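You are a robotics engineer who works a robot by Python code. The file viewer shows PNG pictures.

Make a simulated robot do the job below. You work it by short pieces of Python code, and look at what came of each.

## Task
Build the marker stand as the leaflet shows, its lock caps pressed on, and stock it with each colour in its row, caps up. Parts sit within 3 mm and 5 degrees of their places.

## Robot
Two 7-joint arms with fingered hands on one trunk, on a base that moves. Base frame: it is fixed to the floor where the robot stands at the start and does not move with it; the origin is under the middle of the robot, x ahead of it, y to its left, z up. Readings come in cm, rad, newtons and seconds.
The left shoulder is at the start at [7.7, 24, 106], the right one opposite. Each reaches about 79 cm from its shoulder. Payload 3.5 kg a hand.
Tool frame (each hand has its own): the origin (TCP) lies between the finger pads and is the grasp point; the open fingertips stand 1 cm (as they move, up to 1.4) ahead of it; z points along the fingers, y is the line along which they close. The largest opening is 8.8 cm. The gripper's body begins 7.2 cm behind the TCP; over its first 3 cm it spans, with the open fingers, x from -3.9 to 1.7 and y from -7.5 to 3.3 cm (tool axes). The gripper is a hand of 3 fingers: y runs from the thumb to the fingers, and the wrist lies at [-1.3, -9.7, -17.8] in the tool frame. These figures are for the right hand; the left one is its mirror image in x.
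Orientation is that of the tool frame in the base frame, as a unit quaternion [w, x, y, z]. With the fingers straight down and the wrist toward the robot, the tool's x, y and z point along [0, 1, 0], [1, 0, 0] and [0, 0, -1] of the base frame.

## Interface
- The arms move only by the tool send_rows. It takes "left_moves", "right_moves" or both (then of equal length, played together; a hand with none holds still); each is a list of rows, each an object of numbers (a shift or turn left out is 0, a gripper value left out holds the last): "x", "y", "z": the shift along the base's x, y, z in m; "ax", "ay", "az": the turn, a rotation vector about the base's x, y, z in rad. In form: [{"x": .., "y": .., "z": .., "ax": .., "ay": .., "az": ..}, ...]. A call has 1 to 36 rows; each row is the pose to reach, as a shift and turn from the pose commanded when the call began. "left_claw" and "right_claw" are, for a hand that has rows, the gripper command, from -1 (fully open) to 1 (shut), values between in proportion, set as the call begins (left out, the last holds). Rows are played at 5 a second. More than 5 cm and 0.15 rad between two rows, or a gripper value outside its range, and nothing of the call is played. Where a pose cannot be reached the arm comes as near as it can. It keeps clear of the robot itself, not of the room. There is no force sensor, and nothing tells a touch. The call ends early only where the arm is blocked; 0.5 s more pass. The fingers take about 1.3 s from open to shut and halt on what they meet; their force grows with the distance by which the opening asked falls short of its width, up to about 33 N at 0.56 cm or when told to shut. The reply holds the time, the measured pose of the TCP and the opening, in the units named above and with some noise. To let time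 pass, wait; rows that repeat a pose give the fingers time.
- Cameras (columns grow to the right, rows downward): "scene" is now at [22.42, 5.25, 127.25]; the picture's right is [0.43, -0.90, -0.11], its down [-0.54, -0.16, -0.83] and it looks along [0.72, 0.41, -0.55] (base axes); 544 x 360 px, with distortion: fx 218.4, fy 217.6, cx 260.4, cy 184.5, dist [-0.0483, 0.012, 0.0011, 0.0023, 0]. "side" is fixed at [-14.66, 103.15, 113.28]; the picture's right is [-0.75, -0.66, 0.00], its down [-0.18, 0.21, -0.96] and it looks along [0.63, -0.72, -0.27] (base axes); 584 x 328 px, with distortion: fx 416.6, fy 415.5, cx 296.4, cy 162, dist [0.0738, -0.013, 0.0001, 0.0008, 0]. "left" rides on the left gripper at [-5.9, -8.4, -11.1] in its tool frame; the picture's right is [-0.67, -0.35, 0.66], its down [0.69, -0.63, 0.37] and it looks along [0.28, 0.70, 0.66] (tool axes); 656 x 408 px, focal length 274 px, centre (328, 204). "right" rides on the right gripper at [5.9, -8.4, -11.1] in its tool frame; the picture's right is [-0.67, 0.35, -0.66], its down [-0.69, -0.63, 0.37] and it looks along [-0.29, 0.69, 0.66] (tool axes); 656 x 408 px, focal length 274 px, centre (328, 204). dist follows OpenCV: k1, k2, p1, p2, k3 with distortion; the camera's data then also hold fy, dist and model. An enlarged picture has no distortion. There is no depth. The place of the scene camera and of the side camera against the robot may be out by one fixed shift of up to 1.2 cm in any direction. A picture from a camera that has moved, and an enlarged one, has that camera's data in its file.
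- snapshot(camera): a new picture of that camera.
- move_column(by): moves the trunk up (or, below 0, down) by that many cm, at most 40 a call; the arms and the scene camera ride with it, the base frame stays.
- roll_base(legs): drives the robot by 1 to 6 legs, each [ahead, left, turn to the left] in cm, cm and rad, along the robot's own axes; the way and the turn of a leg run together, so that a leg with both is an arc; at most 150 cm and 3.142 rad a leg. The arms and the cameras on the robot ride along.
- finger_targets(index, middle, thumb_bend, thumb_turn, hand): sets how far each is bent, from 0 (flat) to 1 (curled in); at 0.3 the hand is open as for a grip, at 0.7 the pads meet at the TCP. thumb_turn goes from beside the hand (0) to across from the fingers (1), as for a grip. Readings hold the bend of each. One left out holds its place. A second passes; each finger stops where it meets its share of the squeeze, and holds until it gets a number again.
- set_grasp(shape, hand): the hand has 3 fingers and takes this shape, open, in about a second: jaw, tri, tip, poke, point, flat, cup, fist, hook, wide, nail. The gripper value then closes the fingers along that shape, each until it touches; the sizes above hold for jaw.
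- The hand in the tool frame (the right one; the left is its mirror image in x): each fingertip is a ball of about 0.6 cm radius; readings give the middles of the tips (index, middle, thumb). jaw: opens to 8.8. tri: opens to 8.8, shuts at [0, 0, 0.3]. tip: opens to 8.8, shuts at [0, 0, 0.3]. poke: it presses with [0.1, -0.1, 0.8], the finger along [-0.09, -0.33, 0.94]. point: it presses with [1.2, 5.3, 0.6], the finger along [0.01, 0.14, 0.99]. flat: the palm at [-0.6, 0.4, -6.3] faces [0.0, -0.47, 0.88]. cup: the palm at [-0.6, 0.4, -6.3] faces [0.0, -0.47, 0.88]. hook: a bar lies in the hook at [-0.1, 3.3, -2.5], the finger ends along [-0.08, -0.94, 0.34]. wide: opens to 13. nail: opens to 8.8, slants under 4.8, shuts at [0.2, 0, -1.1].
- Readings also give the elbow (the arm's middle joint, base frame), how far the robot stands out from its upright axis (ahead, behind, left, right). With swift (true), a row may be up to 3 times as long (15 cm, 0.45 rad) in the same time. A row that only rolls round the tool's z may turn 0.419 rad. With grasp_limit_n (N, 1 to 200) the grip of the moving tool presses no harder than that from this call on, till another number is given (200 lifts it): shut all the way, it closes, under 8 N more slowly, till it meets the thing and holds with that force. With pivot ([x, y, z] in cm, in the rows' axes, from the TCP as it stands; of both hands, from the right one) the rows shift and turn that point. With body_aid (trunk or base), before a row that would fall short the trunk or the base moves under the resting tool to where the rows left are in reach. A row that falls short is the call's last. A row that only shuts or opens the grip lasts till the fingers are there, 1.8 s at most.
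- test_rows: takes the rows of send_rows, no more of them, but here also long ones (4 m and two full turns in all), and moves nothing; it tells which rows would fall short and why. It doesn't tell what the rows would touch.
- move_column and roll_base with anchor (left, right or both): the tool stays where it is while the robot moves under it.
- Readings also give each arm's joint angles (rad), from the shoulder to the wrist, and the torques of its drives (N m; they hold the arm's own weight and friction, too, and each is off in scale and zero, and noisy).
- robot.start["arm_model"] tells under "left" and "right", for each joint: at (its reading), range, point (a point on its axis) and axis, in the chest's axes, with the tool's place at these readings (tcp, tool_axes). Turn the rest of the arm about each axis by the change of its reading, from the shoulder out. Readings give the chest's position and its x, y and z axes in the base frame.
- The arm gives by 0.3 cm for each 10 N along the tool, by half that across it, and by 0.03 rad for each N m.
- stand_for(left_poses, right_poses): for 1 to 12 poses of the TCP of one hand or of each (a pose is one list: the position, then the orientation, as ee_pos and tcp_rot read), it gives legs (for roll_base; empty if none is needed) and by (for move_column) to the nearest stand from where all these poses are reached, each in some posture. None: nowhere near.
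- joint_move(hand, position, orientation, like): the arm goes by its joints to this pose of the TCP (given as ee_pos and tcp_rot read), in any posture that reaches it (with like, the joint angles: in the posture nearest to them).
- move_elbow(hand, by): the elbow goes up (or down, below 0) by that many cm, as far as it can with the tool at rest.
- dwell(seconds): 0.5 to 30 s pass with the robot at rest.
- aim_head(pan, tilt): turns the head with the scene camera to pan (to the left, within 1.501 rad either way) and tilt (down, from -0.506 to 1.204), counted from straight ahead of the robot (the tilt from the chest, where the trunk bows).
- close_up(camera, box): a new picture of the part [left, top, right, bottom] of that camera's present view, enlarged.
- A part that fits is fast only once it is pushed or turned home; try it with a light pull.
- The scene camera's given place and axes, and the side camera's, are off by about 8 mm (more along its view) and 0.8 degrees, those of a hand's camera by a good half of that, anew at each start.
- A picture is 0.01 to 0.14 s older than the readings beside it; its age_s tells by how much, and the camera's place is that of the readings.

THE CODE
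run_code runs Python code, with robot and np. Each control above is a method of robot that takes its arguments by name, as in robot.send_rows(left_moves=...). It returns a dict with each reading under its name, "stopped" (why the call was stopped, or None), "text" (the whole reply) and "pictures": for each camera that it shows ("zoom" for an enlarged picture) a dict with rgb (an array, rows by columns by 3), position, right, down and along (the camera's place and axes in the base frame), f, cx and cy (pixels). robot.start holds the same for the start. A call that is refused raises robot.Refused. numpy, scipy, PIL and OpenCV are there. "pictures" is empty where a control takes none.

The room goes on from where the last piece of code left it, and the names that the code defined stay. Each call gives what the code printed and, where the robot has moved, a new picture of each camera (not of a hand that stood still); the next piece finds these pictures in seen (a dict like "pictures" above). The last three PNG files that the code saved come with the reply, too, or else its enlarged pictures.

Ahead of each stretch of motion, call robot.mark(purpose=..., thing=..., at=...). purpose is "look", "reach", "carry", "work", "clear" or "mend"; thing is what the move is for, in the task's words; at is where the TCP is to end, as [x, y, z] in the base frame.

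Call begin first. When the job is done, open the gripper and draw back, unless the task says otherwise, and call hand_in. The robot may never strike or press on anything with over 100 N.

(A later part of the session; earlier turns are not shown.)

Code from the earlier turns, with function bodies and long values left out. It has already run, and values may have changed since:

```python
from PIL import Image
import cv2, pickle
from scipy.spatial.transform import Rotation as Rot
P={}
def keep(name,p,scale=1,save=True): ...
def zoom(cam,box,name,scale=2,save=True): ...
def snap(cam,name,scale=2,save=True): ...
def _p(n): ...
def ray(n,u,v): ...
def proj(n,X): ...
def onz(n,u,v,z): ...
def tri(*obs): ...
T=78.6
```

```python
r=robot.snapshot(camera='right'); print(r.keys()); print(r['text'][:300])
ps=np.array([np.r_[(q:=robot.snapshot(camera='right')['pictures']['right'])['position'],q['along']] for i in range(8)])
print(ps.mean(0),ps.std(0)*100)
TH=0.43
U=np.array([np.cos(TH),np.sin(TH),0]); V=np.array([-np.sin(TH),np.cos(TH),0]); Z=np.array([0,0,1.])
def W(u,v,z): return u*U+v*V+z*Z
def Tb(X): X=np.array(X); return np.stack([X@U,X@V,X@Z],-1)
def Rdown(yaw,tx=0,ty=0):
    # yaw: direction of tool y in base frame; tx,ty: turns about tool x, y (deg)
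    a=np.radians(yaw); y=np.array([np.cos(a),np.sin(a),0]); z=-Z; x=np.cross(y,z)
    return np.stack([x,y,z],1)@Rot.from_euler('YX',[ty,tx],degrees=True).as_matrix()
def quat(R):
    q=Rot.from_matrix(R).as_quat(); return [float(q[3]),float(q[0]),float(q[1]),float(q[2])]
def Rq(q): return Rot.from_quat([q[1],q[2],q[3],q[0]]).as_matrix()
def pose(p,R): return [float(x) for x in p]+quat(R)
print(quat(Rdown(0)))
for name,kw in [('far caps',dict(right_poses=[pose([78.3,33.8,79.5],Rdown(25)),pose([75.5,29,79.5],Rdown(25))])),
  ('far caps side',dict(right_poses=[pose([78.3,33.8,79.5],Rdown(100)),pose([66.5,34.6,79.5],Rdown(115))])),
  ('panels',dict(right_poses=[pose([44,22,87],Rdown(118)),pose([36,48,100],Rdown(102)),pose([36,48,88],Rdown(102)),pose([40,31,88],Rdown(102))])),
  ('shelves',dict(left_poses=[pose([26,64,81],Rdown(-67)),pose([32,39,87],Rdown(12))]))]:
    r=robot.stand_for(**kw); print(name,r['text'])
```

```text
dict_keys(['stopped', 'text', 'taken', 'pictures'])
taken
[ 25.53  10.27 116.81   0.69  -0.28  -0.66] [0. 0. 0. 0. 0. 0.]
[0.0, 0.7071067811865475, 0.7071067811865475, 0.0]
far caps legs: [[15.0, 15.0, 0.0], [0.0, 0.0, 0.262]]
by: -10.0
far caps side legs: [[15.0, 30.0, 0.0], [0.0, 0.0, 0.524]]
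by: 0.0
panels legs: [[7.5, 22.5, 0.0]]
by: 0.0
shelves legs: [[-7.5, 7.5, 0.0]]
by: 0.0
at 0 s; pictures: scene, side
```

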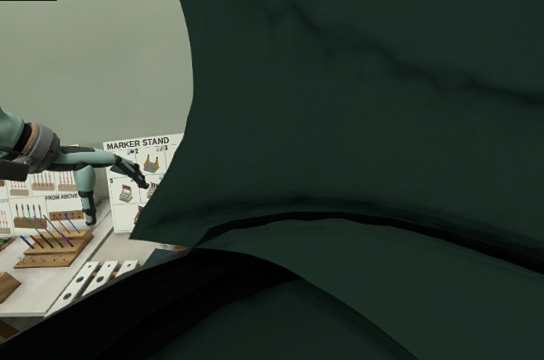

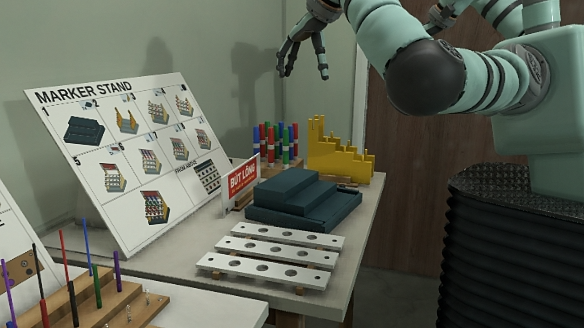

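```python
zoom('right',[0,230,290,408],'a',2)
zoom('side',[260,0,440,100],'b',2)
zoom('side',[240,150,584,328],'c',2)
for z in (0,20,30,40,80): print(z,onz('right0',12,355,z),onz('right0',120,405,z),onz('right0',110,298,z))
for u,v in [(448,183),(438,320)]:
    o,d=ray('side0',u,v); t=-(o[:2]@d[:2])/(d[:2]@d[:2]); print(o+t*d)
```

```text
0 [21.45 18.19  0.  ] [ 22.79 -12.63   0.  ] [43.35 11.43  0.  ]
20 [22.15 16.83 20.  ] [23.26 -8.71 20.  ] [40.3  11.23 20.  ]
30 [22.5  16.15 30.  ] [23.49 -6.75 30.  ] [38.78 11.13 30.  ]
40 [22.85 15.48 40.  ] [23.73 -4.79 40.  ] [37.25 11.03 40.  ]
80 [24.24 12.76 80.  ] [24.67  3.05 80.  ] [31.15 10.63 80.  ]
[20.59  7.6  80.85]
[19.94  7.19 43.12]
at 0 s; pictures: a.png, b.png, c.png
```

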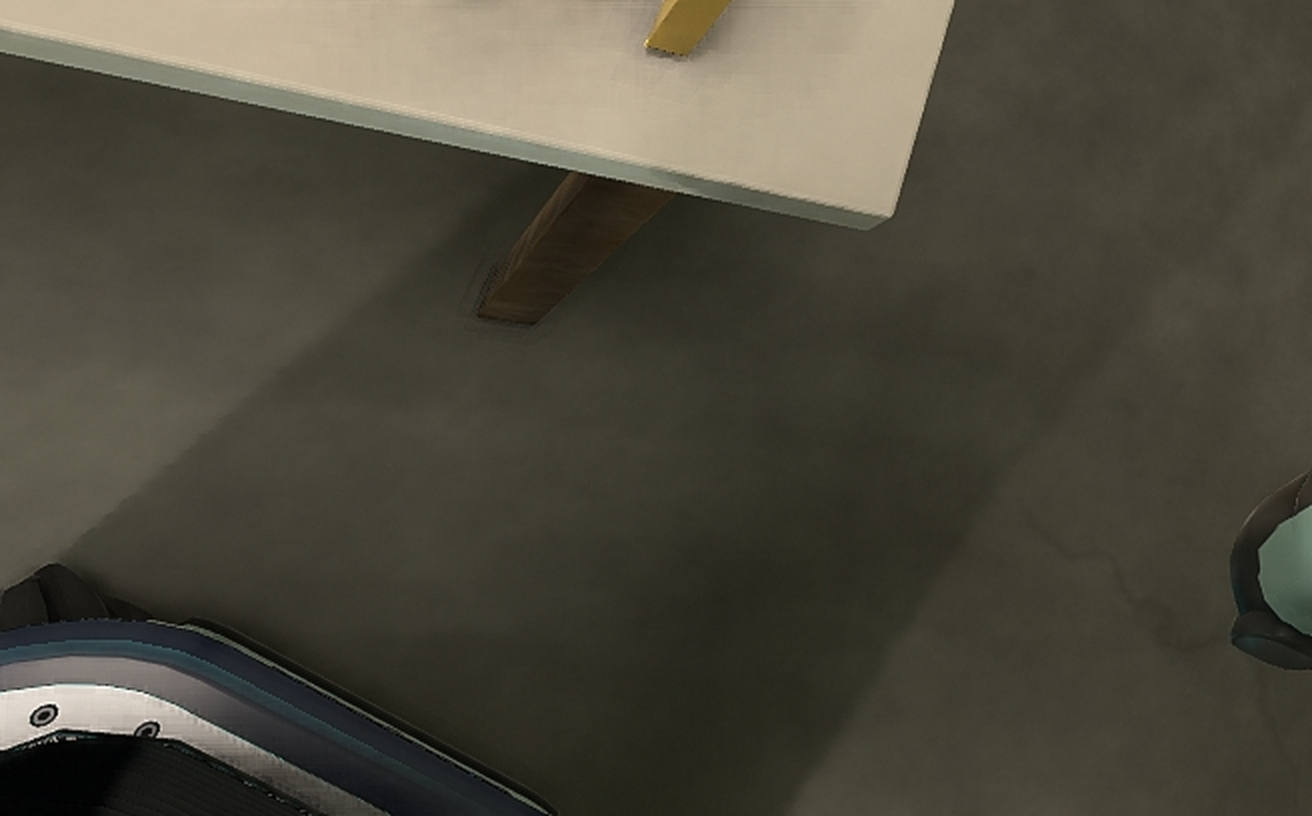

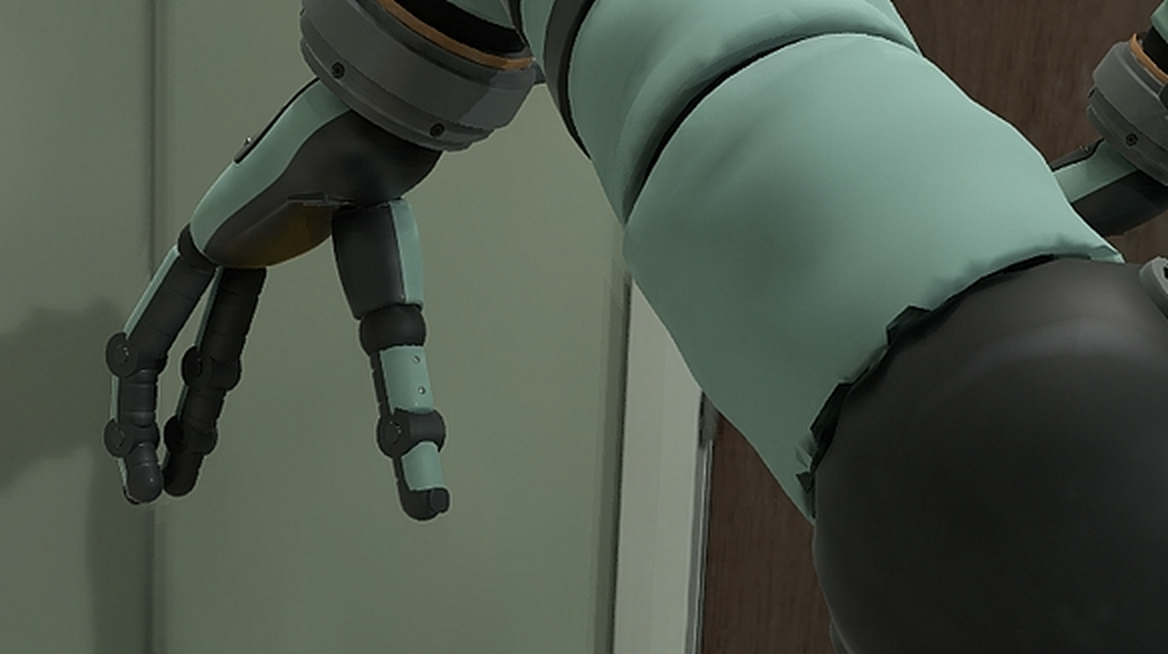

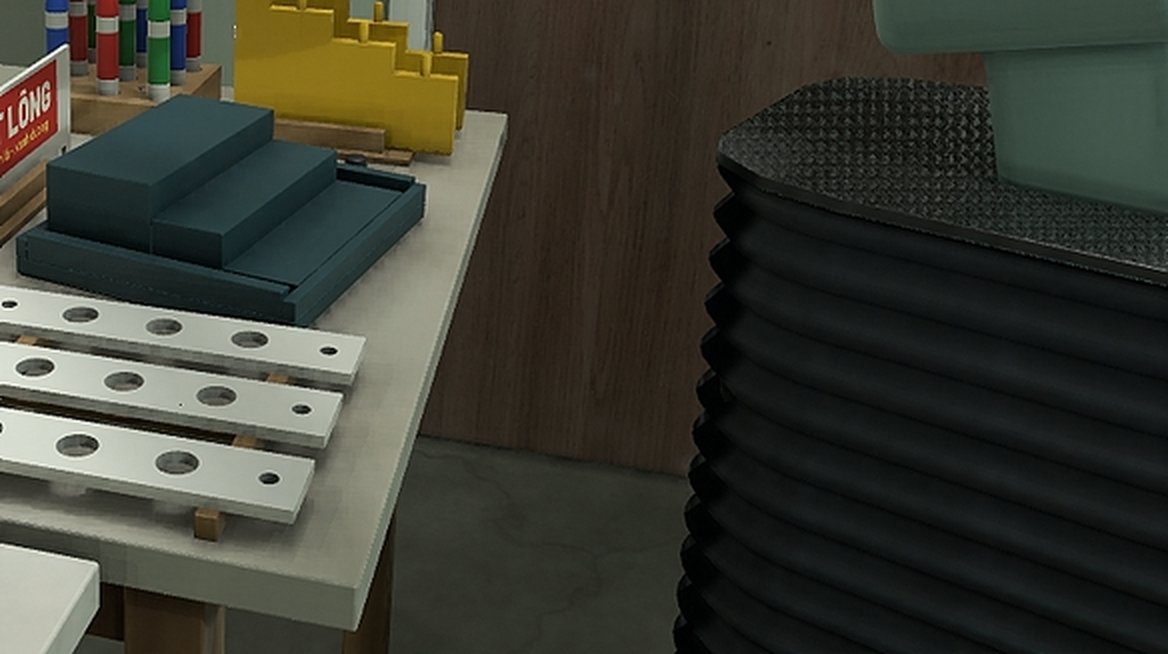

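```python
import time, os
SZ={'left':(656,408),'right':(656,408),'scene':(544,360),'side':(584,328)}
def hires(cam,name,k=4,box=None):
    w,h=SZ[cam]
    if box is None: box=[0,0,w,h]
    tw,th=w/k,h/k
    nx=int(np.ceil((box[2]-box[0]-4)/(tw-4))); ny=int(np.ceil((box[3]-box[1]-4)/(th-4)))
    xs=np.linspace(box[0],box[2]-tw,nx) if nx>1 else [min(max((box[0]+box[2]-tw)/2,0),w-tw)]
    ys=np.linspace(box[1],box[3]-th,ny) if ny>1 else [min(max((box[1]+box[3]-th)/2,0),h-th)]
    tiles=[]
    for y in ys:
        for x in xs:
            b=[int(round(x)),int(round(y)),min(w,int(round(x))+int(tw)),min(h,int(round(y))+int(th))]
            tiles.append(robot.close_up(camera=cam,box=b)['pictures']['zoom'])
    return tiles
t=time.time()
tl=hires('side','x',4,[190,100,390,300]); print(time.time()-t,len(tl))
for q in tl: print({k:v for k,v in q.items() if k!='rgb'},q['rgb'].shape)
tl=hires('left','x',4,[400,50,656,200]); print(time.time()-t,len(tl))
for q in tl: print({k:v for k,v in q.items() if k!='rgb'},q['rgb'].shape)
Image.fromarray(tl[0]['rgb']).resize((100,60)).save('a.png')
print(os.listdir('.')[:60])
```

```text
3.6290783882141113 6
{'position': array([-14.66, 103.15, 113.28]), 'right': array([-0.75, -0.66,  0.  ]), 'down': array([-0.18,  0.21, -0.96]), 'along': array([ 0.63, -0.72, -0.27]), 'f': 1660.3, 'cx': 424.3, 'cy': 247.3, 'age_s': 0.088} (327, 584, 3)
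{'position': array([-14.66, 103.15, 113.28]), 'right': array([-0.75, -0.66,  0.  ]), 'down': array([-0.18,  0.21, -0.96]), 'along': array([ 0.63, -0.72, -0.27]), 'f': 1660.3, 'cx': 210.6, 'cy': 247.3, 'age_s': 0.088} (327, 584, 3)
{'position': array([-14.66, 103.15, 113.28]), 'right': array([-0.75, -0.66,  0.  ]), 'down': array([-0.18,  0.21, -0.96]), 'along': array([ 0.63, -0.72, -0.27]), 'f': 1663.5, 'cx': 424.4, 'cy': 11.9, 'age_s': 0.088} (327, 584, 3)
{'position': array([-14.66, 103.15, 113.28]), 'right': array([-0.75, -0.66,  0.  ]), 'down': array([-0.18,  0.21, -0.96]), 'along': array([ 0.63, -0.72, -0.27]), 'f': 1663.5, 'cx': 210.2, 'cy': 11.9, 'age_s': 0.088} (327, 584, 3)
{'position': array([-14.66, 103.15, 113.28]), 'right': array([-0.75, -0.66,  0.  ]), 'down': array([-0.18,  0.21, -0.96]), 'along': array([ 0.63, -0.72, -0.27]), 'f': 1673.9, 'cx': 425.1, 'cy': -224.3, 'age_s': 0.088} (327, 584, 3)
{'position': array([-14.66, 103.15, 113.28]), 'right': array([-0.75, -0.66,  0.  ]), 'down': array([-0.18,  0.21, -0.96]), 'along': array([ 0.63, -0.72, -0.27]), 'f': 1673.9, 'cx': 209.9, 'cy': -224.3, 'age_s': 0.088} (327, 584, 3)
5.606108665466309 4
{'position': array([ 29.94,  35.02, 117.07]), 'right': array([-0.35, -0.67, -0.65]), 'down': array([-0.63,  0.69, -0.37]), 'along': array([ 0.7 ,  0.28, -0.66]), 'f': 1094.6, 'cx': -288.0, 'cy': 616.0, 'age_s': 0.022} (408, 656, 3)
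{'position': array([ 29.94,  35.02, 117.07]), 'right': array([-0.35, -0.67, -0.65]), 'down': array([-0.63,  0.69, -0.37]), 'along': array([ 0.7 ,  0.28, -0.66]), 'f': 1094.6, 'cx': -656.0, 'cy': 616.0, 'age_s': 0.022} (408, 656, 3)
{'position': array([ 29.94,  35.02, 117.07]), 'right': array([-0.35, -0.67, -0.65]), 'down': array([-0.63,  0.69, -0.37]), 'along': array([ 0.7 ,  0.28, -0.66]), 'f': 1094.6, 'cx': -288.0, 'cy': 424.0, 'age_s': 0.022} (408, 656, 3)
{'position': array([ 29.94,  35.02, 117.07]), 'right': array([-0.35, -0.67, -0.65]), 'down': array([-0.63,  0.69, -0.37]), 'along': array([ 0.7 ,  0.28, -0.66]), 'f': 1094.6, 'cx': -656.0, 'cy': 424.0, 'age_s': 0.022} (408, 656, 3)
['now.json', '.link', 'sd.png', 'sc1.png', '.new', 'a.png', '.mark', 'c.png', 'sc.png', '.shown', 'printed.txt', 'pics', 'b.png']
at 0 s; pictures: a.png
```

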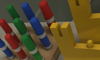

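```python
from PIL import ImageDraw
def mosaic(cam,name,k=4,box=None):
    tiles=hires(cam,name,k,box)
    f=max(t['f'] for t in tiles)
    ext=np.array([[-t['cx']/t['f'],-t['cy']/t['f'],(t['rgb'].shape[1]-t['cx'])/t['f'],(t['rgb'].shape[0]-t['cy'])/t['f']] for t in tiles])
    x0,y0=np.round(ext[:,:2].min(0)*f); x1,y1=np.round(ext[:,2:].max(0)*f)
    Wd,H=int(x1-x0),int(y1-y0); acc=np.zeros((H,Wd,3),np.float32); wt=np.zeros((H,Wd),np.float32)
    for t in tiles:
        s=f/t['f']; h,w=t['rgb'].shape[:2]
        M=np.array([[s,0,(0.5-t['cx'])*s-x0-0.5],[0,s,(0.5-t['cy'])*s-y0-0.5]])
        ww=np.minimum.outer(np.minimum(np.arange(h),np.arange(h)[::-1])+.2,np.minimum(np.arange(w),np.arange(w)[::-1])+.2).astype(np.float32)
        wi=cv2.warpAffine(ww,M,(Wd,H),flags=cv2.INTER_LINEAR)
        acc+=cv2.warpAffine(t['rgb'].astype(np.float32),M,(Wd,H),flags=cv2.INTER_CUBIC,borderMode=cv2.BORDER_REPLICATE)*wi[...,None]; wt+=wi
    q={kk:tiles[0][kk] for kk in ('position','right','down','along')}
    q.update(rgb=np.clip(acc/np.maximum(wt,1e-6)[...,None],0,255).astype(np.uint8),f=f,cx=-x0,cy=-y0,scale=1,cam=cam)
    P[name]=q; return q
def crop(src,box,name,scale=None,gamma=1.0,save=True):
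    p=_p(src); x0,y0,x1,y1=[int(round(b)) for b in box]; H,Wd=p['rgb'].shape[:2]
    x0=max(x0,0);y0=max(y0,0);x1=min(x1,Wd);y1=min(y1,H)
    q=dict(p); q['rgb']=p['rgb'][y0:y1,x0:x1]; q['cx']=p['cx']-x0; q['cy']=p['cy']-y0
    if scale is None: scale=min(1300/(x1-x0),900/(y1-y0))
    q['scale']=scale; q['src']=src; q['org']=(x0,y0); P[name]=q
    im=q['rgb']
    if gamma!=1: im=(255*(im/255.)**gamma).astype(np.uint8)
    im=cv2.warpAffine(im,np.array([[scale,0,(scale-1)/2],[0,scale,(scale-1)/2]]),(int((x1-x0)*scale),int((y1-y0)*scale)),flags=cv2.INTER_CUBIC) if scale>=1 else cv2.resize(im,None,fx=scale,fy=scale,interpolation=cv2.INTER_AREA)
    q['shown']=im
    if save: Image.fromarray(im).save(name+'.png')
    return q
mosaic('left','L0',4,[240,0,656,408])
mosaic('right','R0',4,[0,0,330,306])
mosaic('side','S0',6,[150,100,400,320])
for n in ('L0','R0','S0'): print(n,P[n]['rgb'].shape,P[n]['f'])
crop('S0',[0,0,3000,3000],'a',gamma=0.8)
```

```text
L0 (1632, 1664, 3) 1094.6
R0 (1224, 1320, 3) 1094.6
S0 (1331, 1515, 3) 2538.1
at 0 s; pictures: a.png
```

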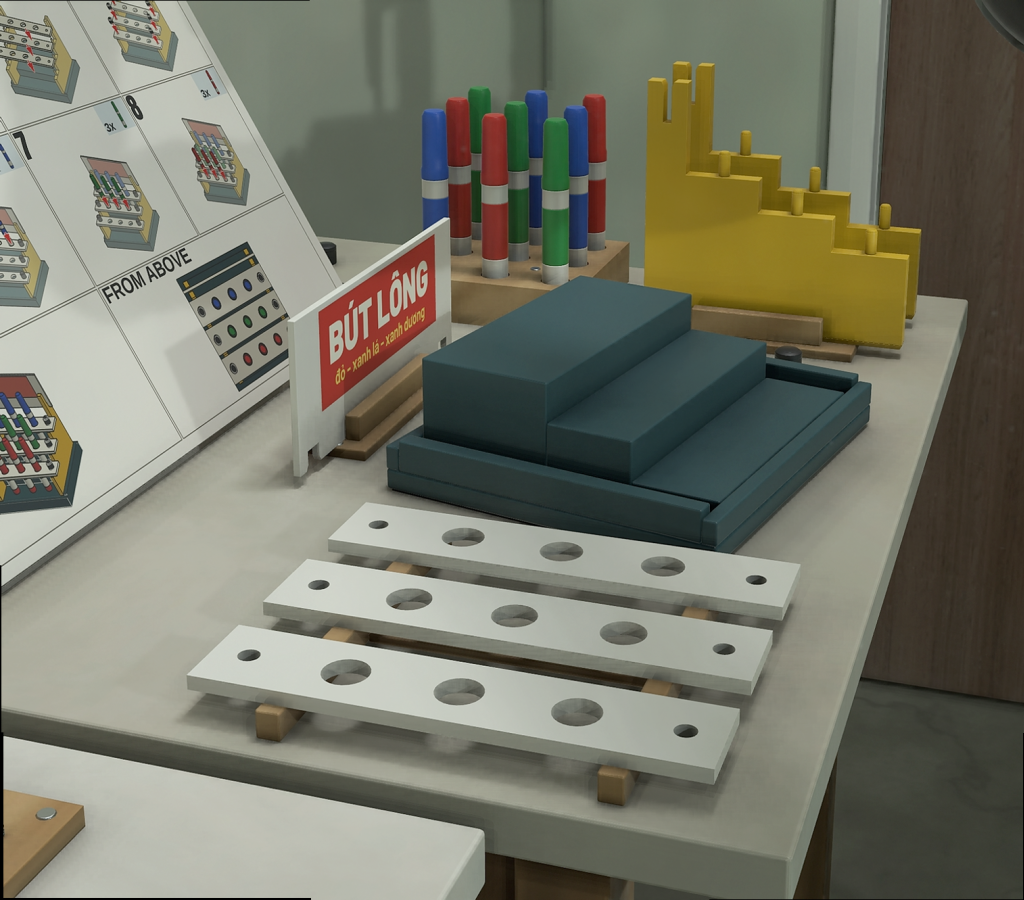

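```python
AM=robot.start['arm_model']
def fk(hand,q):
    m=AM[hand]; R=np.eye(3); t=np.zeros(3); pts=[];axs=[]
    for i in range(7):
        a=np.array(m['axis'][i]); a/=np.linalg.norm(a); p=np.array(m['point'][i])
        pts.append(R@p+t); axs.append(R@a)
        Ri=Rot.from_rotvec(a*(q[i]-m['at'][i])).as_matrix()
        t=R@(p-Ri@p)+t; R=R@Ri
    return R@np.array(m['tcp'])+t, R@np.array(m['tool_axes']).T, np.array(pts), np.array(axs)
def chest(u,v,hd,dz=0,bow=0.247):
    Rz=Rot.from_euler('z',hd).as_matrix(); Ry=Rot.from_euler('y',bow).as_matrix()
    return W(u,v,0)+Rz@(np.array([0,0,88.8+dz])+Ry@np.array([0,0,18.5])), Rz@Ry
def ik(hand,p,R,ch,q0,it=150):
    c,Rc=ch; p=Rc.T@(np.array(p)-c); R=Rc.T@R; q=np.array(q0,float); rg=np.array(AM[hand]['range'])
    for i in range(it):
        x,Rx,pts,axs=fk(hand,q)
        e=np.r_[(p-x)/30,Rot.from_matrix(R@Rx.T).as_rotvec()]
        if np.linalg.norm(e)<1e-3: break
        J=np.vstack([np.cross(axs,x-pts).T/30,axs.T])
        dq=J.T@np.linalg.solve(J@J.T+0.003*np.eye(6),e); dq*=min(1,0.3/np.abs(dq).max())
        q=np.clip(q+dq,rg[:,0]+.03,rg[:,1]-.03)
    return q,np.linalg.norm(e),Rc@pts[3]+c
def path_ik(hand,poses,ch,q0):
    q=np.array(q0); x,Rx,_,_=fk(hand,q); p0=ch[1]@x+ch[0]; R0=ch[1]@Rx
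    for p,R in poses:
        rv=Rot.from_matrix(R@R0.T).as_rotvec()
        for s in np.linspace(0,1,8)[1:]:
            q,e,el=ik(hand,p0+(np.array(p)-p0)*s,Rot.from_rotvec(rv*s).as_matrix()@R0,ch,q,40)
        print(np.round(Tb(p)),q,round(e,3),'elbow',np.round(Tb(el))); p0=np.array(p);R0=R
    return q
qR=AM['right']['at']; qL=AM['left']['at']
for dz,bow in ((0,.247),(15,0.0)):
    ch=chest(11,18,TH,dz,bow); print('dz',dz)
    path_ik('right',[([44,22,100],Rdown(118)),([44,22,87],Rdown(118)),([36,48,102],Rdown(102)),([36,48,88],Rdown(102)),([40,31,88],Rdown(102)),([39,25,79.5],Rdown(25)),([78.3,33.8,79.5],Rdown(25)),([78.3,33.8,79.5],Rdown(70)),([57,24,91],Rdown(115)),([40,40,108],Rdown(102))],ch,qR)
    path_ik('left',[([26,64,95],Rdown(-67)),([26,64,81],Rdown(-67)),([31,54,81],Rdown(-67)),([32,39,87],Rdown(12)),([51,45,86],Rdown(20)),([45,41,105],Rdown(12))],ch,qL)
```

```text
dz 0
[ 49.   2. 100.] [ 1.29  1.31 -0.54  2.14 -1.55  1.62 -2.97] 1.114 elbow [ 39. -30. 107.]
[49.  2. 87.] [ 1.19  1.38 -0.92  2.22 -1.57  1.17 -2.97] 1.123 elbow [ 37. -31. 106.]
[ 53.  29. 102.] [ 2.18  0.72 -1.41  1.82 -1.57  1.   -2.97] 0.174 elbow [ 49. -10. 121.]
[53. 29. 88.] [ 2.08  0.62 -1.71  1.9  -1.83  0.64 -2.81] 0.0 elbow [ 50.  -8. 117.]
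[49. 12. 88.] [ 2.14  1.18 -1.95  2.35 -1.79  0.48 -2.97] 0.007 elbow [ 43. -23. 120.]
[46.  6. 80.] [ 2.54  0.24 -2.54  2.48 -2.83  1.21 -0.27] 0.244 elbow [ 45.   5. 125.]
[85. -2. 80.] [ 1.93  0.62 -2.31  0.93 -1.33  0.49 -2.52] 0.0 elbow [ 51. -10. 111.]
[85. -2. 80.] [ 1.56  0.54 -1.1   0.29 -1.52  1.12 -2.97] 1.416 elbow [ 51. -10. 102.]
[62. -2. 91.] [ 1.37  1.17 -0.92  1.58 -1.56  1.53 -2.97] 1.55 elbow [ 43. -27. 106.]
[ 53.  20. 108.] [ 2.05  0.96 -1.13  1.91 -1.57  1.31 -2.97] 0.409 elbow [ 47. -17. 119.]
[50. 47. 95.] [ 0.53  1.62 -0.07  2.03  2.72 -1.63 -0.5 ] 0.001 elbow [ 27.  71. 108.]
[50. 47. 81.] [ 0.36  1.35 -0.19  2.02  2.33 -1.5  -0.66] 0.0 elbow [26. 70. 99.]
[51. 36. 81.] [ 0.67  1.15 -0.47  2.16  2.06 -1.46 -0.29] 0.0 elbow [33. 67. 95.]
[45. 22. 87.] [ 1.37  0.66 -1.12  2.48  1.83 -2.62  2.78] 0.135 elbow [49. 51. 98.]
[65. 20. 86.] [ 1.17  0.41 -0.71  1.86  1.24 -2.25  1.81] 0.0 elbow [47. 46. 91.]
[ 58.  19. 105.] [ 1.69  0.61 -0.7   1.99  2.14 -2.6   2.3 ] 0.0 elbow [ 51.  46. 108.]
dz 15
[ 49.   2. 100.] [ 1.07  1.2  -1.13  1.98 -1.54  1.14 -2.97] 1.271 elbow [ 35. -29. 121.]
[49.  2. 87.] [ 0.94  1.05 -1.33  1.79 -1.57  0.89 -2.97] 1.379 elbow [ 36. -28. 116.]
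[ 53.  29. 102.] [ 1.82  0.49 -1.78  1.7  -1.57  0.52 -2.97] 0.102 elbow [ 46.  -6. 132.]
[53. 29. 88.] [ 1.63  0.29 -1.98  1.51 -1.83  0.27 -2.81] 0.0 elbow [ 47.  -3. 124.]
[49. 12. 88.] [ 1.52  0.83 -2.04  1.97 -2.26  0.25 -2.7 ] 0.0 elbow [ 44. -19. 125.]
[46.  6. 80.] [ 1.81 -0.05 -2.54  2.07 -2.83  1.19 -0.24] 0.288 elbow [ 44.   7. 125.]
[85. -2. 80.] [ 1.18  0.21 -1.83  0.16 -1.42  0.47 -2.97] 0.204 elbow [ 44.  -5. 110.]
[85. -2. 80.] [ 1.03  0.44 -1.06  0.45 -1.47  0.76 -2.97] 1.622 elbow [ 44.  -7. 111.]
[62. -2. 91.] [ 1.04  0.77 -1.07  1.02 -1.57  1.39 -2.97] 1.93 elbow [ 41. -21. 114.]
[ 53.  20. 108.] [ 1.73  0.83 -1.56  1.9  -1.57  0.78 -2.97] 0.352 elbow [ 44. -17. 132.]
[50. 47. 95.] [ 0.3   0.97 -0.19  1.81  2.25 -1.9  -0.51] 0.0 elbow [ 25.  66. 107.]
[50. 47. 81.] [ 0.2   0.69 -0.2   1.53  1.93 -1.82 -0.86] 0.0 elbow [ 23.  60. 100.]
[51. 36. 81.] [ 0.26  0.53 -0.34  1.65  1.72 -1.74 -0.65] 0.0 elbow [25. 56. 98.]
[45. 22. 87.] [-0.11 -0.06 -0.62  2.18  0.26 -1.8   0.81] 0.0 elbow [14. 38. 92.]
[65. 20. 86.] [ 0.5  -0.14 -0.32  1.41  0.26 -1.55  0.88] 0.0 elbow [31. 35. 97.]
[ 58.  19. 105.] [ 0.62 -0.37 -0.19  1.92  0.62 -2.45  1.01] 0.001 elbow [ 32.  29. 101.]
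at 0 s; pictures: none, as the robot has not moved
```

```python
def sols(hand,p,R,ch,n=40,seed=0):
    rs=np.random.RandomState(seed); rg=np.array(AM[hand]['range']); out=[]
    for i in range(n):
        q0=rs.uniform(rg[:,0],rg[:,1]); q0[0]=rs.uniform(-.5,1.5);q0[1]=rs.uniform(0,1.2);q0[2]=rs.uniform(-1,1)
        q,e,el=ik(hand,p,R,ch,q0,60)
        if e<2e-3: out.append((min((q-rg[:,0]).min(),(rg[:,1]-q).min()),q,el))
    return out
tests=[([44,22,100],118),([44,22,87],118),([36,48,102],102),([40,31,88],102),([39,25,79.5],25),([39,25,79.5],90),([78.3,33.8,79.5],25),([78.3,33.8,79.5],80),([57,24,91],115),([40,40,108],102),([33,30,90],12),([33,47,90],12),([33,47,90],60)]
for dz,bow in ((0,.247),(15,0.1)):
    ch=chest(11,18,TH,dz,bow); print('dz',dz)
    for p,yaw in tests:
        s=sols('right',p,Rdown(yaw),ch,24)
        line=f'{np.round(Tb(p))} {yaw}: '
        for sg in (-1,1):
            c=[x for x in s if x[1][5]*sg>0]
            if c:
                b=max(c,key=lambda x:x[0]); line+=f' | {b[1]} m{b[0]:.2f} el{np.round(Tb(b[2]))}'
            else: line+=' | none'
        print(line)
```

```text
dz 0
[ 49.   2. 100.] 118:  | [ 1.08  1.1  -0.21  2.19  2.59 -1.95  0.3 ] m0.27 el[ 40. -28. 101.] | [ 1.04  0.77  0.    2.19 -2.31  2.5   1.94] m0.33 el[ 43. -22.  94.]
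[49.  2. 87.] 118:  | [ 0.68  0.82 -0.16  2.25  2.27 -2.07  0.18] m0.27 el[ 35. -26.  88.] | [ 0.67  0.7  -0.08  2.25 -2.46  2.28  1.79] m0.27 el[ 35. -23.  86.]
[ 53.  29. 102.] 102:  | [ 1.62  0.37 -0.68  1.81  1.93 -1.9   0.88] m0.71 el[ 52.  -5. 104.] | [ 1.56  0.29 -0.58  1.8  -2.59  2.05  2.69] m0.27 el[ 51.  -3. 101.]
[49. 12. 88.] 102:  | [ 0.78  0.32 -0.23  2.32  2.09 -2.56  0.88] m0.20 el[ 39. -12.  82.] | [ 0.86  0.59 -0.38  2.32 -2.65  2.09  2.41] m0.19 el[ 40. -18.  87.]
[46.  6. 80.] 25:  | none | none
[46.  6. 80.] 90:  | [ 0.32  0.15 -0.11  2.46  1.72 -2.55  0.56] m0.05 el[ 25. -10.  76.] | [ 0.31  0.01 -0.05  2.46  2.52  2.78  1.33] m0.05 el[24. -6. 76.]
[85. -2. 80.] 25:  | [ 1.29  0.55 -0.62  0.92  1.01 -1.29  0.84] m0.89 el[ 49. -13.  96.] | [ 1.79  0.71 -1.92  0.93 -1.77  0.69 -2.51] m0.49 el[ 51. -13. 108.]
[85. -2. 80.] 80:  | none | none
[62. -2. 91.] 115:  | [ 1.    0.9  -0.27  1.72  2.35 -2.06 -0.06] m0.51 el[ 42. -25.  95.] | [ 1.05  1.02 -0.42  1.73 -1.97  1.87  1.78] m0.79 el[ 41. -27.  98.]
[ 53.  20. 108.] 102:  | [ 1.65  0.61 -0.52  1.9   2.24 -2.02  0.91] m0.62 el[ 51. -12. 107.] | [ 1.6   0.53 -0.44  1.89 -2.4   2.17  2.61] m0.39 el[ 51. -10. 105.]
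[43. 14. 90.] 12:  | none | none
[50. 29. 90.] 12:  | [ 1.78  0.16 -1.21  1.86  2.23 -2.83 -2.91] m0.03 el[ 50.   3. 105.] | [ 2.11  0.24 -1.48  1.86 -2.61  2.12 -1.59] m0.26 el[ 49.   4. 115.]
[50. 29. 90.] 60:  | [ 1.47  0.29 -1.    2.07  1.5  -2.18  1.93] m0.45 el[50. -3. 98.] | [ 1.82  0.45 -1.3   2.08 -2.72  1.72 -2.23] m0.15 el[ 52.  -5. 109.]
dz 15
[ 49.   2. 100.] 118:  | [ 0.54  0.69 -0.2   2.12  2.19 -2.15  0.09] m0.39 el[ 32. -23. 102.] | [ 0.54  0.73 -0.23  2.12 -2.37  2.08  1.79] m0.39 el[ 33. -24. 103.]
[49.  2. 87.] 118:  | [ 0.35  0.68 -0.38  1.94  1.82 -1.76 -0.39] m0.57 el[ 27. -23.  99.] | [ 0.41  0.79 -0.5   1.95 -2.26  1.59  1.77] m0.57 el[ 29. -26. 102.]
[ 53.  29. 102.] 102:  | [ 1.46  0.5  -1.23  1.78  1.6  -1.14  0.55] m0.73 el[ 48. -10. 119.] | [ 1.06  0.21 -0.74  1.76 -2.72  1.76  2.59] m0.14 el[ 44.  -5. 106.]
[49. 12. 88.] 102:  | [ 0.28  0.13 -0.28  2.02  1.41 -2.08 -0.03] m0.49 el[25. -9. 93.] | [ 0.48  0.57 -0.63  2.03 -2.63  1.55  2.3 ] m0.23 el[ 31. -20.  99.]
[46.  6. 80.] 25:  | [-0.17  0.09 -0.51  2.12  0.11 -1.5   0.9 ] m0.39 el[11. -8. 92.] | [ 0.14  0.5  -0.85  2.14  2.45  1.69 -2.65] m0.35 el[ 20. -19.  95.]
[46.  6. 80.] 90:  | [-0.03  0.11 -0.19  2.01  1.12 -1.75 -0.34] m0.50 el[15. -9. 92.] | [ 0.15  0.59 -0.57  2.02 -2.73  1.31  2.34] m0.13 el[ 21. -21.  96.]
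[85. -2. 80.] 25:  | none | none
[85. -2. 80.] 80:  | none | none
[62. -2. 91.] 115:  | [ 0.68  0.62 -0.31  1.46  1.97 -1.9  -0.49] m0.90 el[ 36. -21. 103.] | [ 1.26  1.07 -1.47  1.48 -1.2   1.    1.61] m1.03 el[ 41. -26. 120.]
[ 53.  20. 108.] 102:  | [ 0.96  0.22 -0.39  1.96  1.86 -2.29  0.73] m0.56 el[ 43.  -7. 105.] | [ 1.07  0.46 -0.59  1.96 -2.55  1.91  2.54] m0.31 el[ 45. -12. 109.]
[43. 14. 90.] 12:  | [ 0.02 -0.04 -0.85  2.28  0.19 -2.32  1.6 ] m0.23 el[16. -3. 92.] | [ 1.86  0.27 -2.07  2.3  -2.83  1.78 -0.86] m0.03 el[ 48.   0. 127.]
[50. 29. 90.] 12:  | [ 0.73 -0.16 -1.02  1.63  0.79 -2.51  2.34] m0.25 el[34.  3. 98.] | [ 1.03 -0.01 -1.24  1.64  2.39  2.5  -2.41] m0.36 el[ 41.   1. 104.]
[50. 29. 90.] 60:  | [ 0.77  0.12 -1.02  1.84  0.79 -1.81  1.32] m0.52 el[37. -5. 99.] | [ 0.76  0.12 -1.01  1.84  2.79  1.81 -2.97] m0.03 el[37. -4. 99.]
at 0 s; pictures: none, as the robot has not moved
```

```python
LOG=[]
last={}
def rec(r,show=True):
    global last
    if 'time' in r: last=r; LOG.append({k:v for k,v in r.items() if k not in('pictures',)})
    if r.get('stopped'): print('STOPPED:',r['stopped'])
    return r
robot.mark(purpose='reach',thing='side panel',at=[44,22,87])
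r=rec(robot.move_column(by=18)); print(r['text'])
r=rec(robot.roll_base(legs=[[8.1,17.2,0.43]])); print(r['text'])
```

```text
time: 2.7
left_ee_pos: [38.48, 40.93, 124.17]
left_tcp_rot: [0.002, 0.708, 0.706, 0.0]
left_grip_width: 8.79
left_shape: jaw
left_bend: [0.3, 0.3, 0.3, 0.97]
left_fingertips: [[-0.54, 4.89, 0.18], [0.88, 5.06, 0.32], [-0.06, -5.05, 0.05]]
left_joint angles: [-0.201, 1.754, 0.693, 2.019, 2.093, -1.571, 0.991]
left_joint torques: [5.25, 9.69, 5.87, -1.47, -0.09, 0.18, 0.02]
left_elbow: [3.77, 53.29, 132.27]
right_ee_pos: [34.08, 4.47, 123.66]
right_tcp_rot: [0.001, 0.706, 0.708, 0.0]
right_grip_width: 8.74
right_shape: jaw
right_bend: [0.3, 0.3, 0.3, 0.97]
right_fingertips: [[0.49, 4.9, 0.18], [-0.87, 4.99, 0.34], [0.02, -5.04, 0.06]]
right_joint angles: [2.365, 0.663, -1.552, 2.051, -1.991, 1.611, -1.735]
right_joint torques: [9.17, 4.82, 3.99, -1.88, -0.32, 0.1, 0.16]
right_elbow: [25.1, -24.57, 149.83]
trunk travel left (down, up): [-33.0, 12.5]
robot x, y, heading: [0.09, -0.09, 0.002]
stands out: [44.8, 23.0, 60.6, 30.8]
chest position: [-1.44, 0.25, 125.45]
chest axes: [[0.999, -0.0001, -0.0447], [0.0, 1.0, -0.0019], [0.0447, 0.0019, 0.999]]
head pan, tilt: [0.457, 0.367]
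time: 5.0
left_ee_pos: [22.03, 71.84, 124.01]
left_tcp_rot: [0.003, 0.54, 0.842, 0.0]
left_grip_width: 8.79
left_shape: jaw
left_bend: [0.3, 0.3, 0.3, 0.97]
left_fingertips: [[-0.54, 4.89, 0.18], [0.88, 5.06, 0.32], [-0.06, -5.05, 0.05]]
left_joint angles: [-0.201, 1.754, 0.696, 2.019, 2.093, -1.574, 0.991]
left_joint torques: [5.33, 9.62, 5.97, -1.52, -0.08, 0.15, 0.01]
left_elbow: [-14.41, 68.6, 132.46]
right_ee_pos: [33.28, 36.97, 123.73]
right_tcp_rot: [0.002, 0.54, 0.842, 0.0]
right_grip_width: 8.74
right_shape: jaw
right_bend: [0.3, 0.3, 0.3, 0.97]
right_fingertips: [[0.49, 4.9, 0.18], [-0.87, 4.99, 0.34], [0.02, -5.04, 0.06]]
right_joint angles: [2.368, 0.665, -1.55, 2.051, -1.988, 1.613, -1.738]
right_joint torques: [8.27, 4.83, 3.97, -2.05, -0.42, 0.01, 0.2]
right_elbow: [37.2, 6.72, 150.14]
trunk travel left (down, up): [-33.0, 12.5]
robot x, y, heading: [4.22, 18.48, 0.429]
stands out: [44.8, 25.4, 60.8, 30.6]
chest position: [2.7, 18.44, 125.43]
chest axes: [[0.9076, 0.4174, -0.0449], [-0.418, 0.9084, -0.0036], [0.0393, 0.022, 0.999]]
head pan, tilt: [0.457, 0.367]
at 5 s; pictures: scene, right, left, side
```

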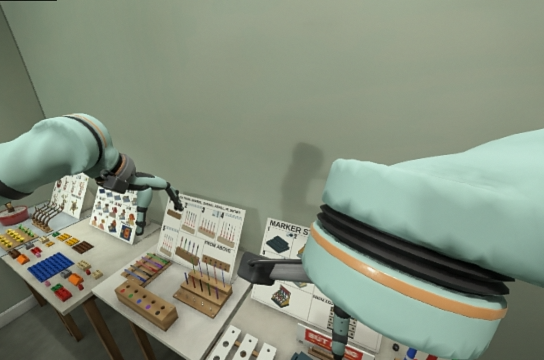

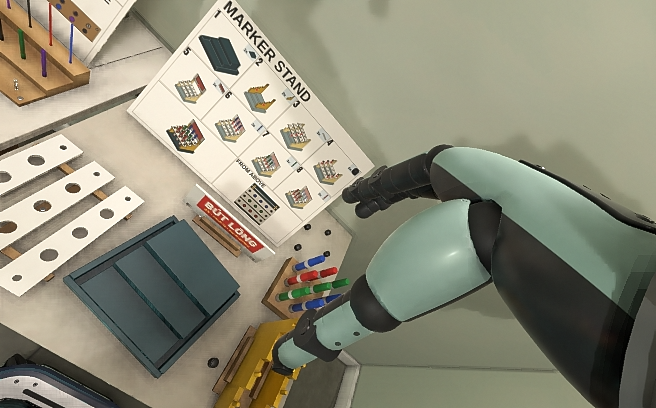

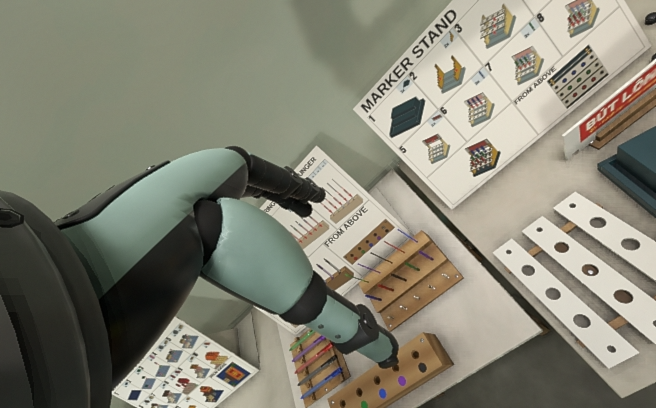

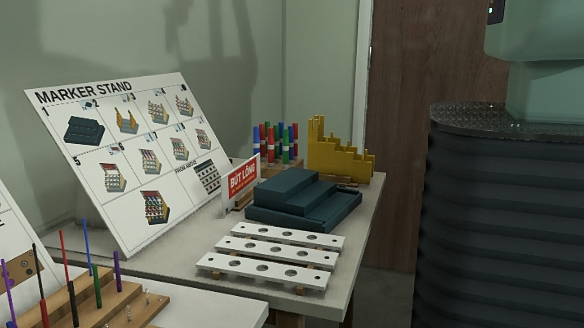

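```python
mosaic('right','R1',6,[0,100,380,408])
mosaic('left','L1',6,[440,0,656,400])
print(P['R1']['rgb'].shape,P['L1']['rgb'].shape)
crop('R1',[300,650,1500,1700],'a',gamma=0.7)
crop('R1',[1150,550,2200,1500],'b',gamma=0.8)
def camtool(hand,r):
    p=r['pictures'][hand]; R=Rq(r[hand+'_tcp_rot']); 
    return R.T@(p['position']-np.array(r[hand+'_ee_pos'])), R.T@np.stack([p['right'],p['down'],p['along']],1)
for h in ('left','right'):
    for rr in (robot.start,last):
        a,b=camtool(h,rr); print(h,a,np.round(b.T.ravel(),3).tolist())
print(last['pictures'].keys(), last['pictures']['right']['position'], P['R1']['position'], seen['right']['position'])
```

```text
(1848, 2281, 3) (2400, 1297, 3)
left [ -5.9   -8.43 -10.85] [-0.67, -0.347, 0.656, 0.685, -0.63, 0.366, 0.286, 0.695, 0.66]
Traceback (most recent call last):
  File "code15", line 12, in <module>
    a,b=camtool(h,rr); print(h,a,np.round(b.T.ravel(),3).tolist())
        ~~~~~~~^^^^^^
  File "code15", line 8, in camtool
    p=r['pictures'][hand]; R=Rq(r[hand+'_tcp_rot']);
      ~~~~~~~~~~~~~^^^^^^
KeyError: 'left'
at 5 s; pictures: a.png, b.png
```

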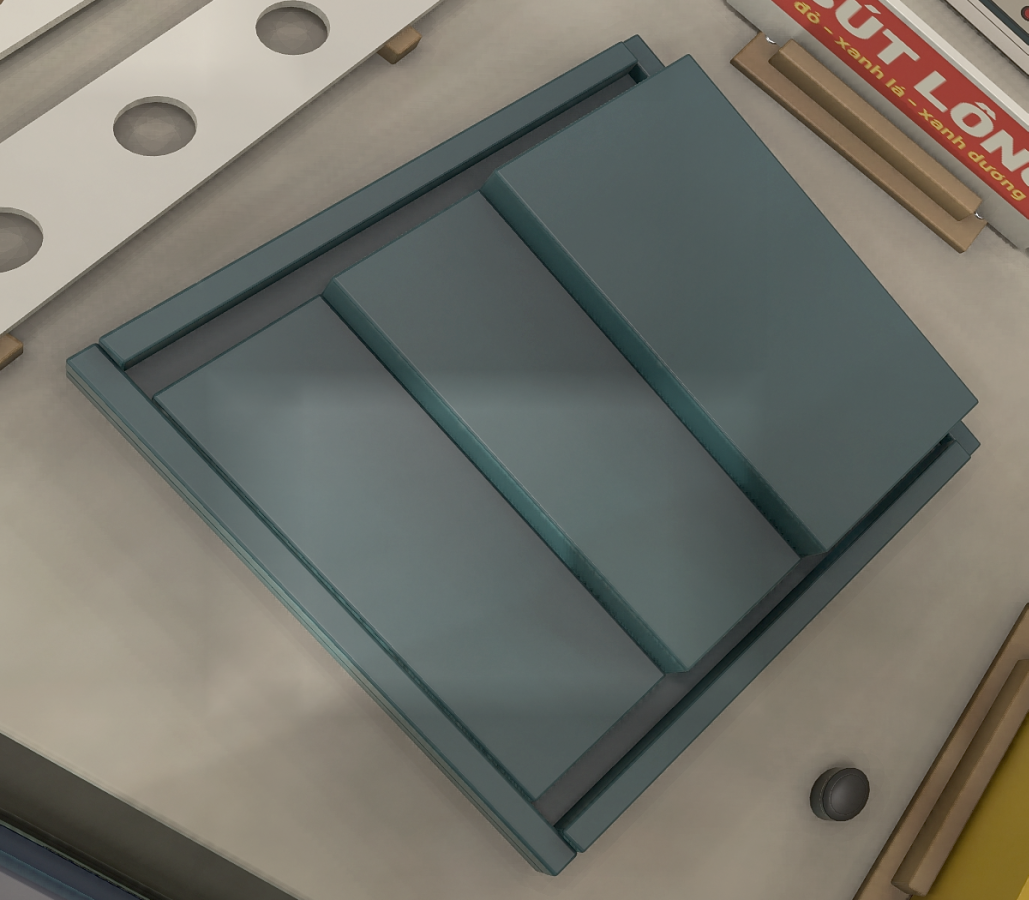

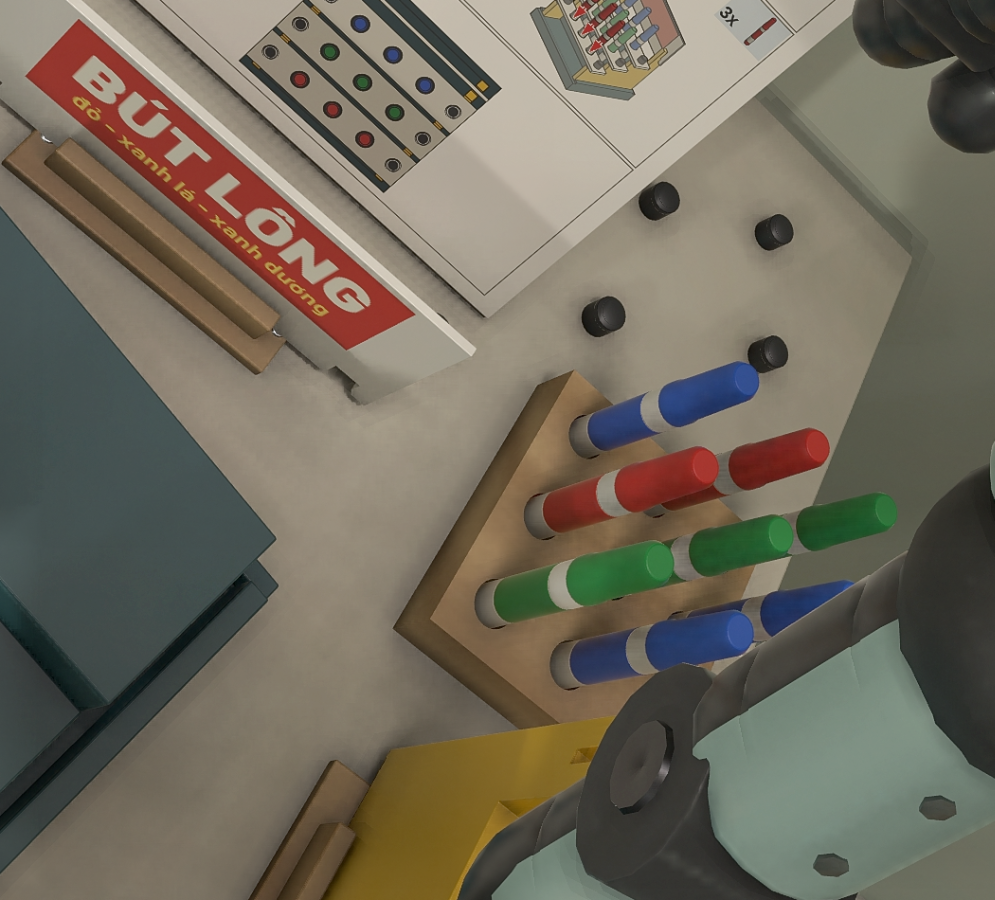

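```python
def curchest(): return np.array(last['chest position']), np.array(last['chest axes']).T
pA=np.array([44.3,22.5,104]); RA=Rdown(118)
q,e,el=ik('right',pA,RA,curchest(),[0.5,0.8,-0.3,2.0,2.0,-1.9,-0.1]); print(q,e,Tb(el))
r=rec(robot.joint_move(hand='right',position=pA.tolist(),orientation=quat(RA),like=q.tolist())); 
r=rec(robot.aim_head(pan=0.0,tilt=1.05)); print(r['text'])
```

```text
[ 0.65  0.74 -0.39  2.    2.11 -1.91 -0.01] 0.00035196111697746827 [ 33.33 -25.9  109.05]
time: 11.1
left_ee_pos: [22.02, 71.67, 124.18]
left_tcp_rot: [0.002, 0.54, 0.842, 0.0]
left_grip_width: 8.79
left_shape: jaw
left_bend: [0.3, 0.3, 0.3, 0.97]
left_fingertips: [[-0.54, 4.89, 0.18], [0.88, 5.06, 0.32], [-0.06, -5.05, 0.05]]
left_joint angles: [-0.223, 1.754, 0.712, 2.018, 2.089, -1.564, 0.983]
left_joint torques: [4.76, 9.37, 5.77, -1.42, -0.16, 0.23, -0.01]
left_elbow: [-14.75, 68.79, 132.59]
right_ee_pos: [44.33, 22.6, 103.94]
right_tcp_rot: [0.001, -0.241, 0.97, 0.0]
right_grip_width: 8.78
right_shape: jaw
right_bend: [0.3, 0.3, 0.3, 0.97]
right_fingertips: [[0.49, 4.9, 0.18], [-0.87, 4.99, 0.34], [0.02, -5.04, 0.06]]
right_joint angles: [0.681, 0.794, -0.452, 2.012, 2.096, -1.824, -0.042]
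right_joint torques: [9.82, 5.29, 4.58, 3.34, 0.25, 0.41, 0.18]
right_elbow: [41.82, -10.72, 110.34]
trunk travel left (down, up): [-33.0, 12.5]
robot x, y, heading: [4.22, 18.46, 0.429]
stands out: [45.3, 25.4, 60.5, 49.8]
chest position: [2.89, 17.95, 125.59]
chest axes: [[0.9076, 0.4175, -0.0441], [-0.4179, 0.9085, -0.0007], [0.0398, 0.0191, 0.999]]
head pan, tilt: [0.0, 1.051]
at 11 s; pictures: scene, right, side
```

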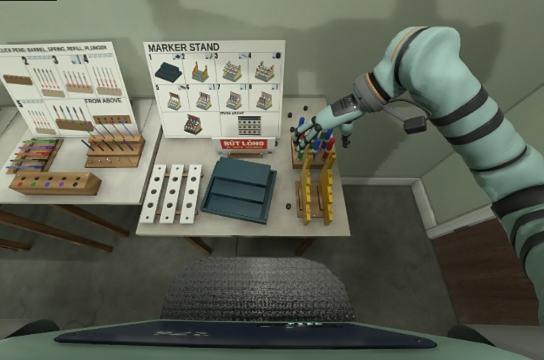

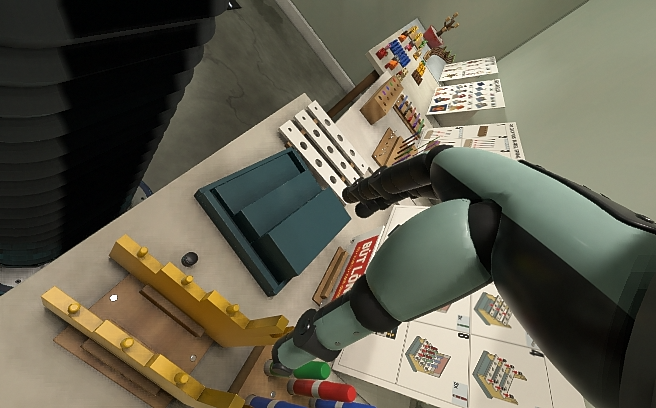

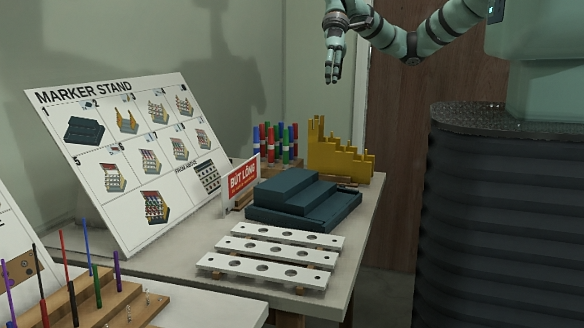

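```python
mosaic('right','R2',6,[30,90,400,408])
mosaic('scene','C2',6,[130,30,360,245])
def camtool(hand,r,p):
    R=Rq(r[hand+'_tcp_rot']); 
    return R.T@(p['position']-np.array(r[hand+'_ee_pos'])), R.T@np.stack([p['right'],p['down'],p['along']],1)
for h,rr,p in [('left',robot.start,P['L0']),('left',LOG[1],P['L1']),('right',robot.start,P['R0']),('right',LOG[1],P['R1']),('right',LOG[2],P['R2']),('right',LOG[3],P['R2'])]:
    a,b=camtool(h,rr,p); print(h,a,np.round(b.T.ravel(),3).tolist())
print(seen['right']['position'],P['R2']['position'],last['pictures'].keys(),seen['scene']['position'],P['C2']['position'])
crop('C2',[0,0,3000,3000],'a',gamma=0.8)
crop('R2',[900,250,2000,1300],'b',gamma=0.7)
crop('R2',[0,800,1700,1900],'c',gamma=0.9)
```

```text
left [ -5.9   -8.43 -10.85] [-0.67, -0.347, 0.656, 0.685, -0.63, 0.366, 0.286, 0.695, 0.66]
left [ -5.84  -8.26 -11.04] [-0.669, -0.348, 0.657, 0.686, -0.629, 0.365, 0.286, 0.695, 0.66]
right [  5.93  -8.38 -10.99] [-0.669, 0.347, -0.657, -0.685, -0.63, 0.365, -0.287, 0.694, 0.66]
right [  6.03  -8.49 -11.16] [-0.671, 0.35, -0.654, -0.685, -0.63, 0.366, -0.284, 0.693, 0.662]
right [  5.96  -8.49 -11.25] [-0.67, 0.348, -0.656, -0.685, -0.629, 0.367, -0.285, 0.695, 0.66]
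right [  5.98  -8.49 -11.21] [-0.67, 0.348, -0.656, -0.685, -0.629, 0.367, -0.285, 0.695, 0.66]
[ 43.    12.29 115.14] [ 43.    12.29 115.14] dict_keys([]) [ 12.4   22.37 142.59] [ 12.4   22.37 142.59]
at 11 s; pictures: a.png, b.png, c.png
```

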